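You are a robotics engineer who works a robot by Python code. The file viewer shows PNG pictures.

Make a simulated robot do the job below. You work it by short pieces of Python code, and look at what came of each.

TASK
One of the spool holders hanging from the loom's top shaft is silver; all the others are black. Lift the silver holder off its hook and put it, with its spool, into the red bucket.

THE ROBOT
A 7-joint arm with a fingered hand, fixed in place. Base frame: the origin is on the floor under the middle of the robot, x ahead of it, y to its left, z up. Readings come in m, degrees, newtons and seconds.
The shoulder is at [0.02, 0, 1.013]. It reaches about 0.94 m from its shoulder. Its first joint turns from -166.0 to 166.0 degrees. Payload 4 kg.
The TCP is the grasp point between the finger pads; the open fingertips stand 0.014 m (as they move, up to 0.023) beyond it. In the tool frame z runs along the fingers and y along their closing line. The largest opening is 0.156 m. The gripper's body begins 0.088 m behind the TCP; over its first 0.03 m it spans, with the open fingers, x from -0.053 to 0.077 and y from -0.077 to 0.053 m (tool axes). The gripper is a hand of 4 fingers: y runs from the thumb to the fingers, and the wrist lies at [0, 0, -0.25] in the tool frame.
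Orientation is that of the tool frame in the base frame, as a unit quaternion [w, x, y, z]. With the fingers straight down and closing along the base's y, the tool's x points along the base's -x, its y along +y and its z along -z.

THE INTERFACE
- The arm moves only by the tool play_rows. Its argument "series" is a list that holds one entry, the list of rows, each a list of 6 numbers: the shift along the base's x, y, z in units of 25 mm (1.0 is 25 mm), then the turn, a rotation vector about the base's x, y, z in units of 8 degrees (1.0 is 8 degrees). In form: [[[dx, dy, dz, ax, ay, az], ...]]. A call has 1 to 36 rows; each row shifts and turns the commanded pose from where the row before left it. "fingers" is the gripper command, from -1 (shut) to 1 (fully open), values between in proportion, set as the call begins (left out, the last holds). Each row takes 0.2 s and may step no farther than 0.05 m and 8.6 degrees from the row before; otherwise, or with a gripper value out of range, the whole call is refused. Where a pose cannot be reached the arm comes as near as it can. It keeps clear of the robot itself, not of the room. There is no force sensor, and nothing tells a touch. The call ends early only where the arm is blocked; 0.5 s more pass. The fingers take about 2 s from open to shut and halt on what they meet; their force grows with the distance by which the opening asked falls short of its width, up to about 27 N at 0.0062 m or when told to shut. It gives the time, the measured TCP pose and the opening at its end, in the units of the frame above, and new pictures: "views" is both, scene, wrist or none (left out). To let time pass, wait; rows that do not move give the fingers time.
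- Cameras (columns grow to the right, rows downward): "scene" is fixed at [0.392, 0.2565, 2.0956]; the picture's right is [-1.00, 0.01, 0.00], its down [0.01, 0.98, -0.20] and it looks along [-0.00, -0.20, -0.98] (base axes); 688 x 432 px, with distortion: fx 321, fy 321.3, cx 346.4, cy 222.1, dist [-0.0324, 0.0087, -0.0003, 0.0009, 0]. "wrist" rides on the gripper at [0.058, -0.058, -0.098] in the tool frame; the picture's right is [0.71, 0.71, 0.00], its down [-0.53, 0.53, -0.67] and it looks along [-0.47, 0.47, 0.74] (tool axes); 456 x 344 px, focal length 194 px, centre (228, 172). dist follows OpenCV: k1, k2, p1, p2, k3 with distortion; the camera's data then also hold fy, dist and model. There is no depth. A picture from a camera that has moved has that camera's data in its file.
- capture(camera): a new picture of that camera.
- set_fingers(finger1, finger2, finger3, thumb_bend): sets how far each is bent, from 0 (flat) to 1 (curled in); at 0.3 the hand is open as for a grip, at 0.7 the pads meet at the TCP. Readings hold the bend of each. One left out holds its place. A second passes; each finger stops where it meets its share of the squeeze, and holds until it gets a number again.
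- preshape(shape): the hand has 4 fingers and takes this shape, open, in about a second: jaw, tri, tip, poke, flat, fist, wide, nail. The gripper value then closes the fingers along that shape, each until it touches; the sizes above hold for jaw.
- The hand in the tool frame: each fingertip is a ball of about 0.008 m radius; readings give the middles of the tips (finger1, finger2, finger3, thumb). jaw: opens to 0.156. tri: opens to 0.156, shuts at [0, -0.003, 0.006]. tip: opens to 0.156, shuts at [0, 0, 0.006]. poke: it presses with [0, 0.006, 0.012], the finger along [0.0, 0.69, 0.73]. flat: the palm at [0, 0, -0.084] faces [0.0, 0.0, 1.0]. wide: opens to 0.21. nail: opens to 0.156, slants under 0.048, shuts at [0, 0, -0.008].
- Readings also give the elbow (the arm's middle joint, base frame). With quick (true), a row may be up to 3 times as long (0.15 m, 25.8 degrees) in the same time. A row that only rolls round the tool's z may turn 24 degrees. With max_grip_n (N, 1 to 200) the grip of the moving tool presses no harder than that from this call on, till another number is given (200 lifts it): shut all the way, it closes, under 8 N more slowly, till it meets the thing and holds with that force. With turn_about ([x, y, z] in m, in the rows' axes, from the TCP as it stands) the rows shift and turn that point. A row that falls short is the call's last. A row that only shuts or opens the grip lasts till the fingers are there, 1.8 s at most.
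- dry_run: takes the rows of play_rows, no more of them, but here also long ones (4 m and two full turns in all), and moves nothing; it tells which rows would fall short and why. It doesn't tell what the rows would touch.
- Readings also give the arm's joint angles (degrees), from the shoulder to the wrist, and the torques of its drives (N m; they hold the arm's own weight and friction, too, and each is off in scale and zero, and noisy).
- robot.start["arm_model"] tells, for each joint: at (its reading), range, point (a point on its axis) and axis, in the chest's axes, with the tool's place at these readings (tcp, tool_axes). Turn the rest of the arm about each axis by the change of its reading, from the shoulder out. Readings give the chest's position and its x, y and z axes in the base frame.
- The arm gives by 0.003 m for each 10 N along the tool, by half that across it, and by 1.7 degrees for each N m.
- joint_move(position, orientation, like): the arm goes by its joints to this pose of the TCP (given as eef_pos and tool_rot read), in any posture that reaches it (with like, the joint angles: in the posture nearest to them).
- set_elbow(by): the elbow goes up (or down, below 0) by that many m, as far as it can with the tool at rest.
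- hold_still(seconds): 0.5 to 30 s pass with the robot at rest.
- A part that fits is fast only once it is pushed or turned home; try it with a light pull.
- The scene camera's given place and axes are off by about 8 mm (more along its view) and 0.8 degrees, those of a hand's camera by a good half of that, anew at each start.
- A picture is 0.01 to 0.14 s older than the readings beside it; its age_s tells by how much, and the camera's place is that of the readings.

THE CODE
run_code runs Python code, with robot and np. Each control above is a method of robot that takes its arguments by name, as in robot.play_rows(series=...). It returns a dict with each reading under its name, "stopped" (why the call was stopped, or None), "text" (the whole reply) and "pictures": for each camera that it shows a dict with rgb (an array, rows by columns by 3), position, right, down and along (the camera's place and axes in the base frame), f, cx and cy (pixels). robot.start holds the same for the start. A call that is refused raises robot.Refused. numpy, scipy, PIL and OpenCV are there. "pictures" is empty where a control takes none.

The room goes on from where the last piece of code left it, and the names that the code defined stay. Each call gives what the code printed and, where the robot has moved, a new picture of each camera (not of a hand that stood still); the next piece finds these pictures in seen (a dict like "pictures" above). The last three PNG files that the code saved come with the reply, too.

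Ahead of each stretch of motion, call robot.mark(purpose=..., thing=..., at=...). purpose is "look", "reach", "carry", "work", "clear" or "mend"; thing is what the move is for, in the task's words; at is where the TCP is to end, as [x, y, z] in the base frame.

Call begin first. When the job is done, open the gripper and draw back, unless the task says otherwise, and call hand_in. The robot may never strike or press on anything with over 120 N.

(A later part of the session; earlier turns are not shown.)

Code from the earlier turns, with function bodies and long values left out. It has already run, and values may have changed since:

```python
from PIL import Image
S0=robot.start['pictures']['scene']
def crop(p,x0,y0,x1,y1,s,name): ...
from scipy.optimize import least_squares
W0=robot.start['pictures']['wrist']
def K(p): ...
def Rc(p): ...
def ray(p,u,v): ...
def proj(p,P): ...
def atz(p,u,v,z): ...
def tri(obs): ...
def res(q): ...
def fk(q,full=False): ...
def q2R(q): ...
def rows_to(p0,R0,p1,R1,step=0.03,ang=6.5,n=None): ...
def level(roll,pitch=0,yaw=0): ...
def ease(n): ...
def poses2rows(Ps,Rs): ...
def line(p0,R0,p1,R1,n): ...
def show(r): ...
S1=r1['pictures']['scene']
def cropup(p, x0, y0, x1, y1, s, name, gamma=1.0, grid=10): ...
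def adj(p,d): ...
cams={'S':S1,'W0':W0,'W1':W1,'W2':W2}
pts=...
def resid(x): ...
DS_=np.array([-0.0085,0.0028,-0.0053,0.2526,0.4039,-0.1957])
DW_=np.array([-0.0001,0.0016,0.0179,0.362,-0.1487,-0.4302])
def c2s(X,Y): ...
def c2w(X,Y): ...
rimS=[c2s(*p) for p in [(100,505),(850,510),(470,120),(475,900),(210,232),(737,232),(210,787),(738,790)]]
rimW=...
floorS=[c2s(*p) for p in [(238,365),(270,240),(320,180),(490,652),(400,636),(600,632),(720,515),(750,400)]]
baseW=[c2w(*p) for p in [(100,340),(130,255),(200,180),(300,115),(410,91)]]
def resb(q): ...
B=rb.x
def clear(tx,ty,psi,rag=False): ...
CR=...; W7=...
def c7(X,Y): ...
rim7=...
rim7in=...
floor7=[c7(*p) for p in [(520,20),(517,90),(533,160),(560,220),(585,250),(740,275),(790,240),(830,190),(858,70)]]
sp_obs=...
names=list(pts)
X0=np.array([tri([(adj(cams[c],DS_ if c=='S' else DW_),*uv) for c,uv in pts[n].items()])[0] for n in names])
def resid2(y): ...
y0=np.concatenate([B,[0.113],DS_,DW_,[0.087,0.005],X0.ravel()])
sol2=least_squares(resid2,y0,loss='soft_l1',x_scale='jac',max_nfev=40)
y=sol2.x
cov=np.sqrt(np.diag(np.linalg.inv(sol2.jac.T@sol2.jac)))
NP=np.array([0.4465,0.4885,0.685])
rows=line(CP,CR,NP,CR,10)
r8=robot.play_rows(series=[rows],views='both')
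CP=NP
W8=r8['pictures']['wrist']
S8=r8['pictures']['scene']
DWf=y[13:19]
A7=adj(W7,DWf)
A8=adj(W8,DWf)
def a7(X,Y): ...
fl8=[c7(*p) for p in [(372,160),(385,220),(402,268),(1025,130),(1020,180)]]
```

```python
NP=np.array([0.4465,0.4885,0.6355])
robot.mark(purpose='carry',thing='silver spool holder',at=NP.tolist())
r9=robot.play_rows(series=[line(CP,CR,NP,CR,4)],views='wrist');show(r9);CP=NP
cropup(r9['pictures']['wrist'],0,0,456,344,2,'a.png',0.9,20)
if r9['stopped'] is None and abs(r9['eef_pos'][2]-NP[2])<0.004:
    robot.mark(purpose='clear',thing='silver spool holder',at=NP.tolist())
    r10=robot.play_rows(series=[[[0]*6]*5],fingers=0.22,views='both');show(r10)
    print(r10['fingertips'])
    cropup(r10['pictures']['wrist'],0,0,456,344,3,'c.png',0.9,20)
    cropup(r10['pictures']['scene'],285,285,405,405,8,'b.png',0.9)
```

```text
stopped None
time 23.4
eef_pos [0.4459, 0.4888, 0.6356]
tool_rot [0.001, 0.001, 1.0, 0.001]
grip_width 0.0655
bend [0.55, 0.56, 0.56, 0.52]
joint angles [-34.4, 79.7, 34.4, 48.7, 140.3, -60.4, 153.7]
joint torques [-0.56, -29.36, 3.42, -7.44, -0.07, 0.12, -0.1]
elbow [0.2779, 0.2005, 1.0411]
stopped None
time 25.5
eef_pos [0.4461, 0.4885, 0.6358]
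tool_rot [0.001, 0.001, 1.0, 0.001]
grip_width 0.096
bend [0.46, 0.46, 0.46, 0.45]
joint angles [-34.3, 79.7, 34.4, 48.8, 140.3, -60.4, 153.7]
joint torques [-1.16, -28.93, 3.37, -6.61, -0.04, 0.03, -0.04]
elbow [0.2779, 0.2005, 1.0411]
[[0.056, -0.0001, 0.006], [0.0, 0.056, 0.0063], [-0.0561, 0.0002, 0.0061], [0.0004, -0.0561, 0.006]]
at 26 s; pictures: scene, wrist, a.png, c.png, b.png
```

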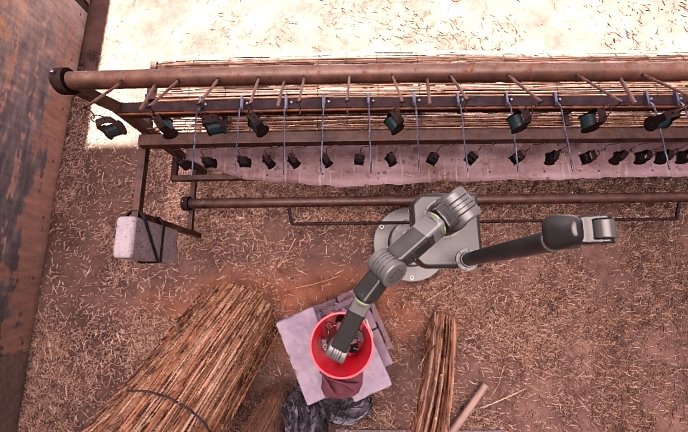

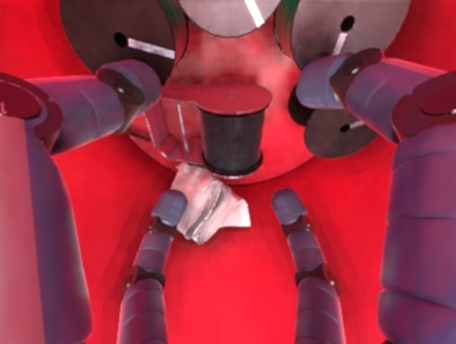

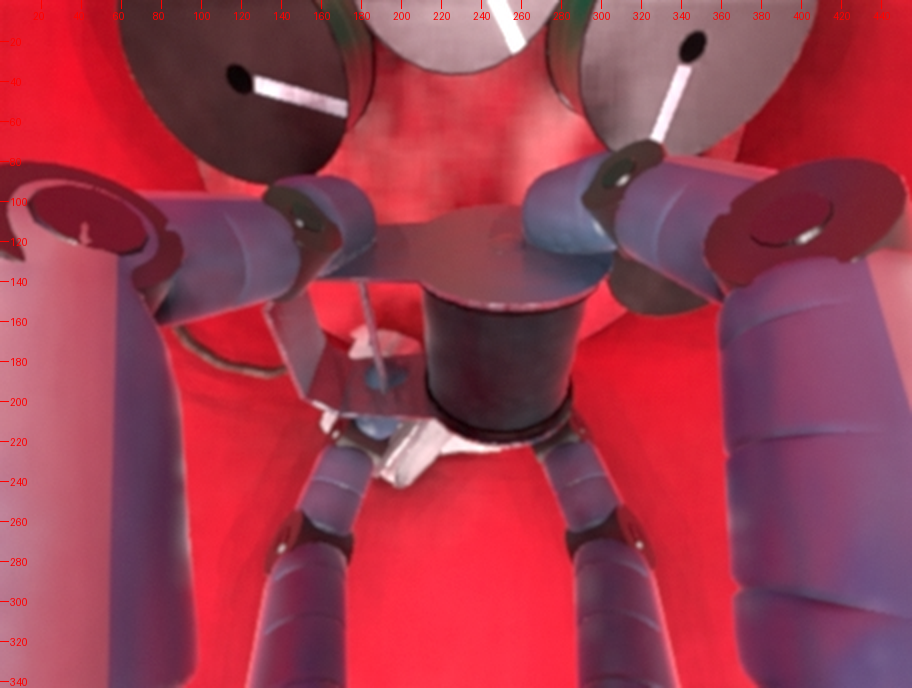

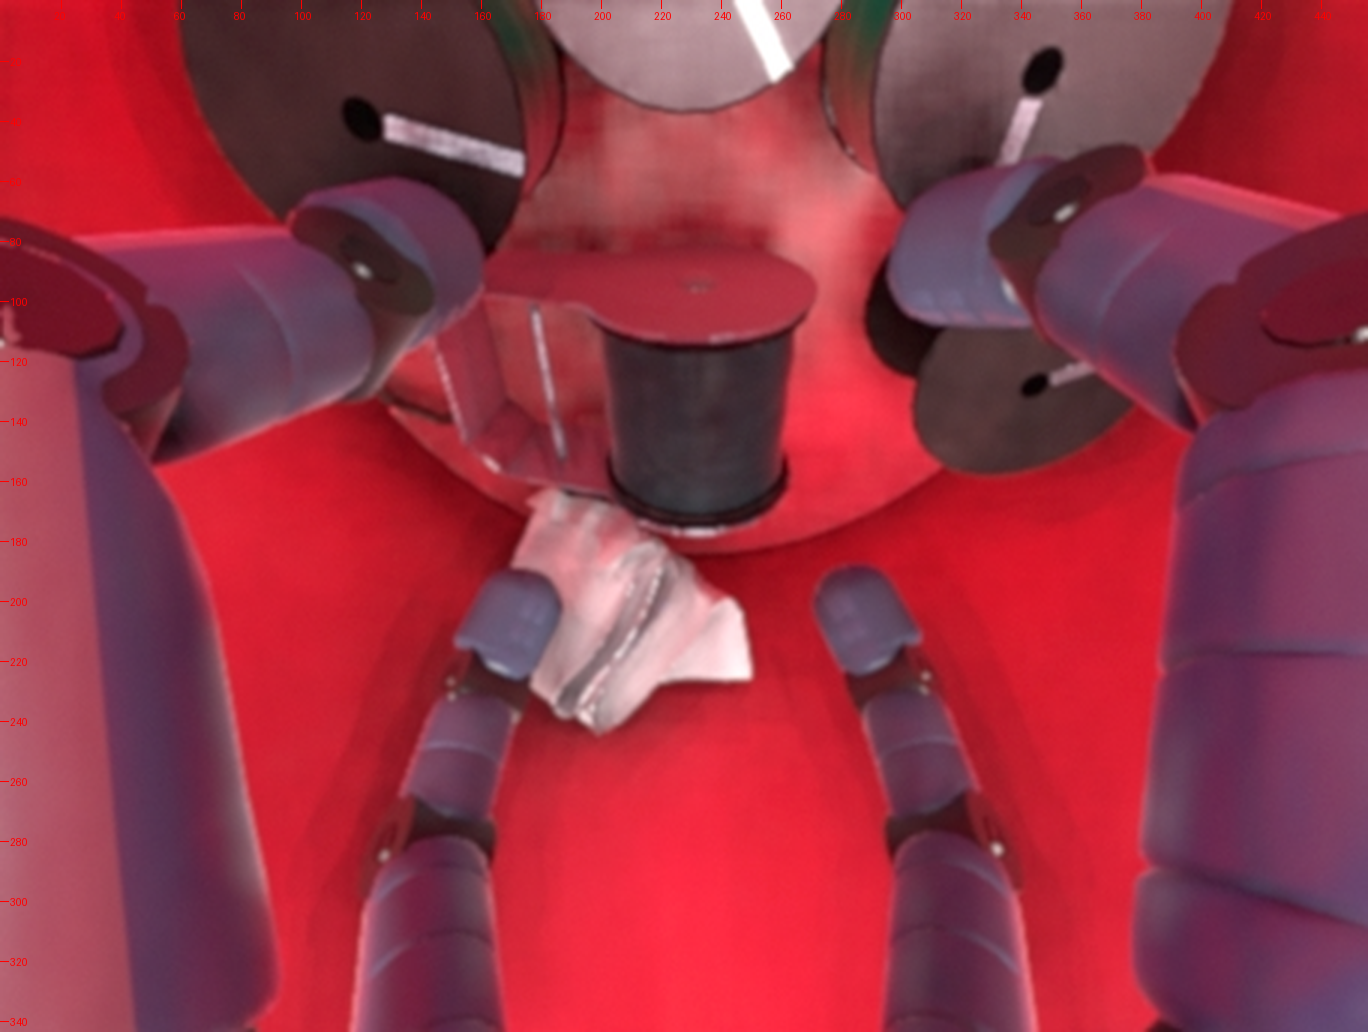

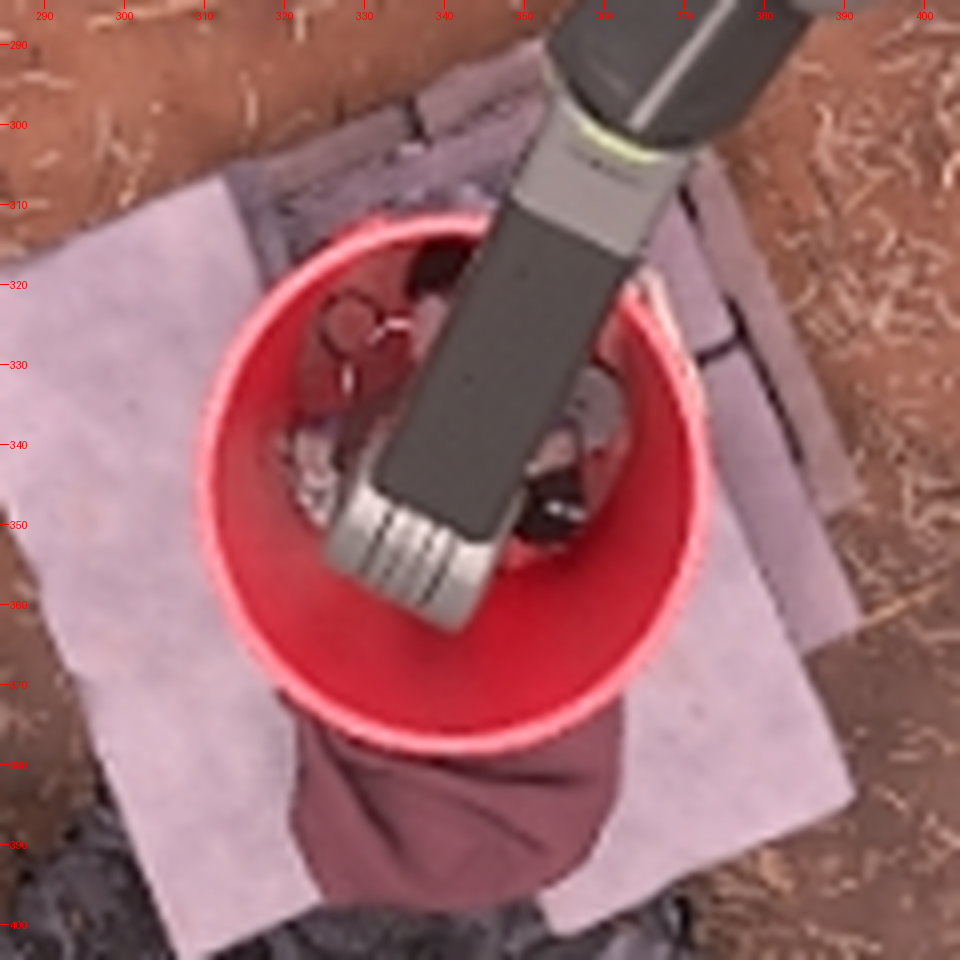

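```python
MP=np.array([0.4465,0.4885,0.875]);NP=np.array([0.47,0.33,1.0])
rowsA=line(CP,CR,MP,CR,8)
ctl=np.array([MP,MP+[0,0,0.09],NP]);Ps=[(1-t)**2*ctl[0]+2*t*(1-t)*ctl[1]+t*t*ctl[2] for t in ease(8)]
rowsB=poses2rows(Ps,[CR]*len(Ps))
d=robot.dry_run(series=[rowsA+rowsB]);print(d['text'])
robot.mark(purpose='clear',thing='silver spool holder',at=NP.tolist())
r11=robot.play_rows(series=[rowsA],views='wrist');show(r11);CP=MP
cropup(r11['pictures']['wrist'],130,0,330,150,6,'a.png',0.9,20)
if r11['stopped'] is None and 'every row is in reach' in d['text']:
    r12=robot.play_rows(series=[rowsB],fingers=1,views='both');show(r12);CP=NP
    S12=r12['pictures']['scene']
    cropup(S12,302,303,382,385,12,'b.png',1.0,5)
    Image.fromarray(np.vstack([S1['rgb'][50:190],S12['rgb'][50:190]]).astype(np.uint8)).resize((1376,560),Image.LANCZOS).save('c.png')
```

```text
every row is in reach
fingertips at the last pose, as now bent (base frame): [[0.413, 0.329, 0.994], [0.469, 0.385, 0.994], [0.525, 0.329, 0.994], [0.469, 0.273, 0.994]]
stopped None
time 27.7
eef_pos [0.4445, 0.4879, 0.8739]
tool_rot [0.001, 0.001, 1.0, 0.001]
grip_width 0.096
bend [0.46, 0.46, 0.46, 0.45]
joint angles [-31.3, 58.9, 41.2, 51.0, 145.0, -79.8, 152.7]
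joint torques [-1.53, -27.57, 3.78, -7.81, -0.02, -0.08, -0.04]
elbow [0.2574, 0.174, 1.1586]
stopped None
time 29.9
eef_pos [0.4699, 0.331, 1.0014]
tool_rot [0.001, 0.001, 1.0, 0.002]
grip_width 0.1559
bend [0.3, 0.3, 0.3, 0.3]
joint angles [-7.2, 36.5, 47.5, 70.8, 153.8, -83.2, 141.8]
joint torques [-1.5, -20.89, 3.38, -8.75, -0.05, -0.07, -0.06]
elbow [0.2315, 0.0527, 1.2587]
at 30 s; pictures: scene, wrist, a.png, b.png, c.png
```

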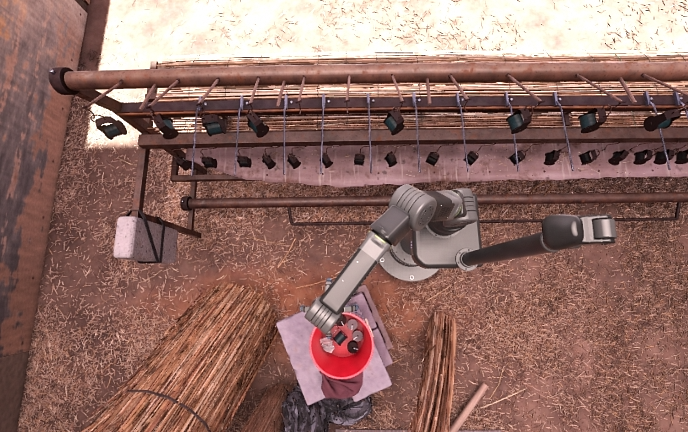

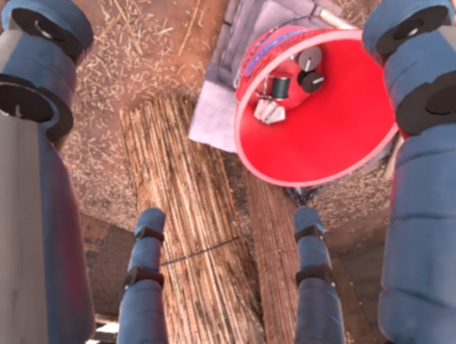

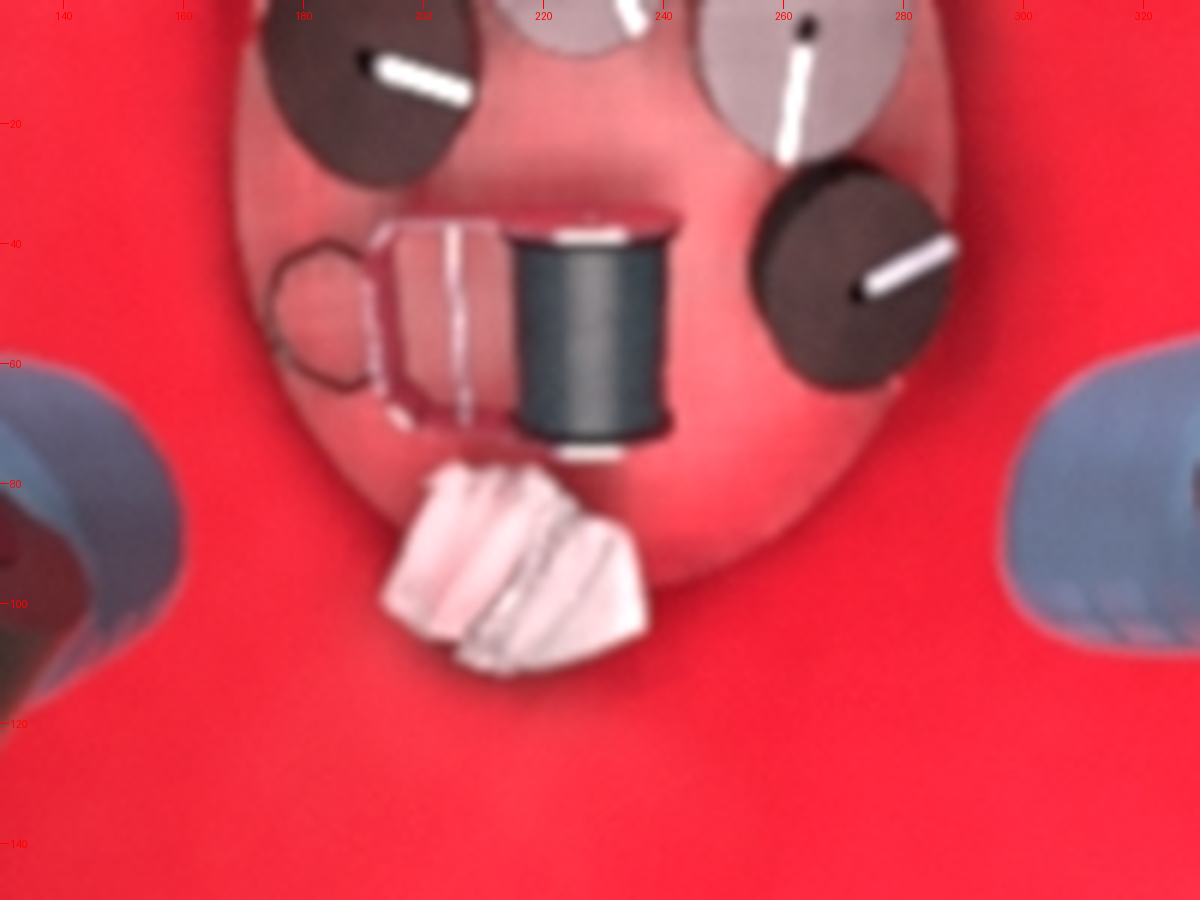

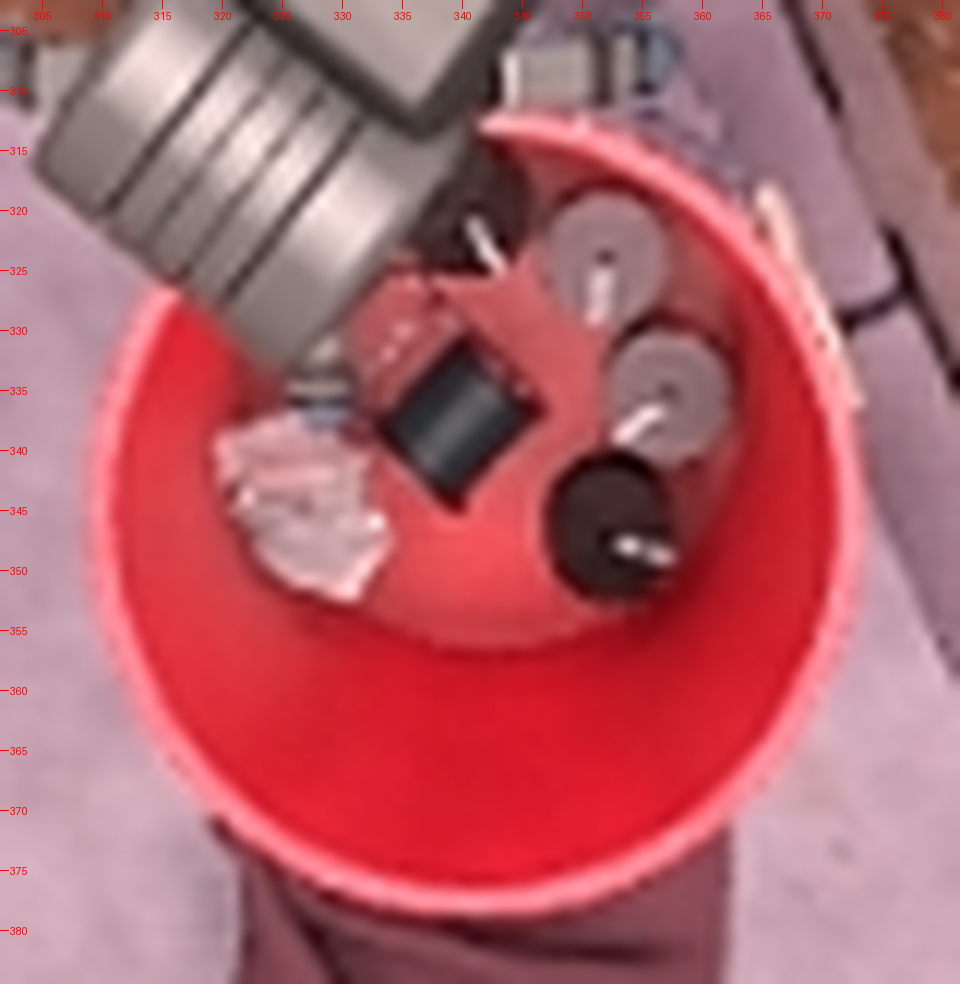

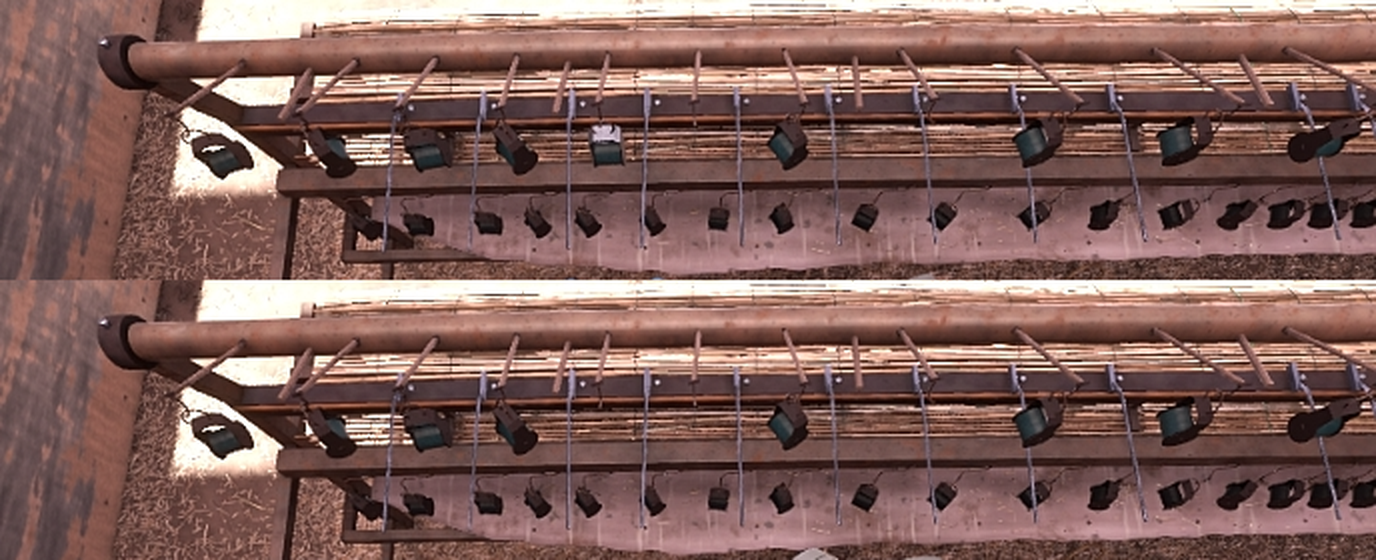

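Request:
hand_in()

```text
Handed in.
```

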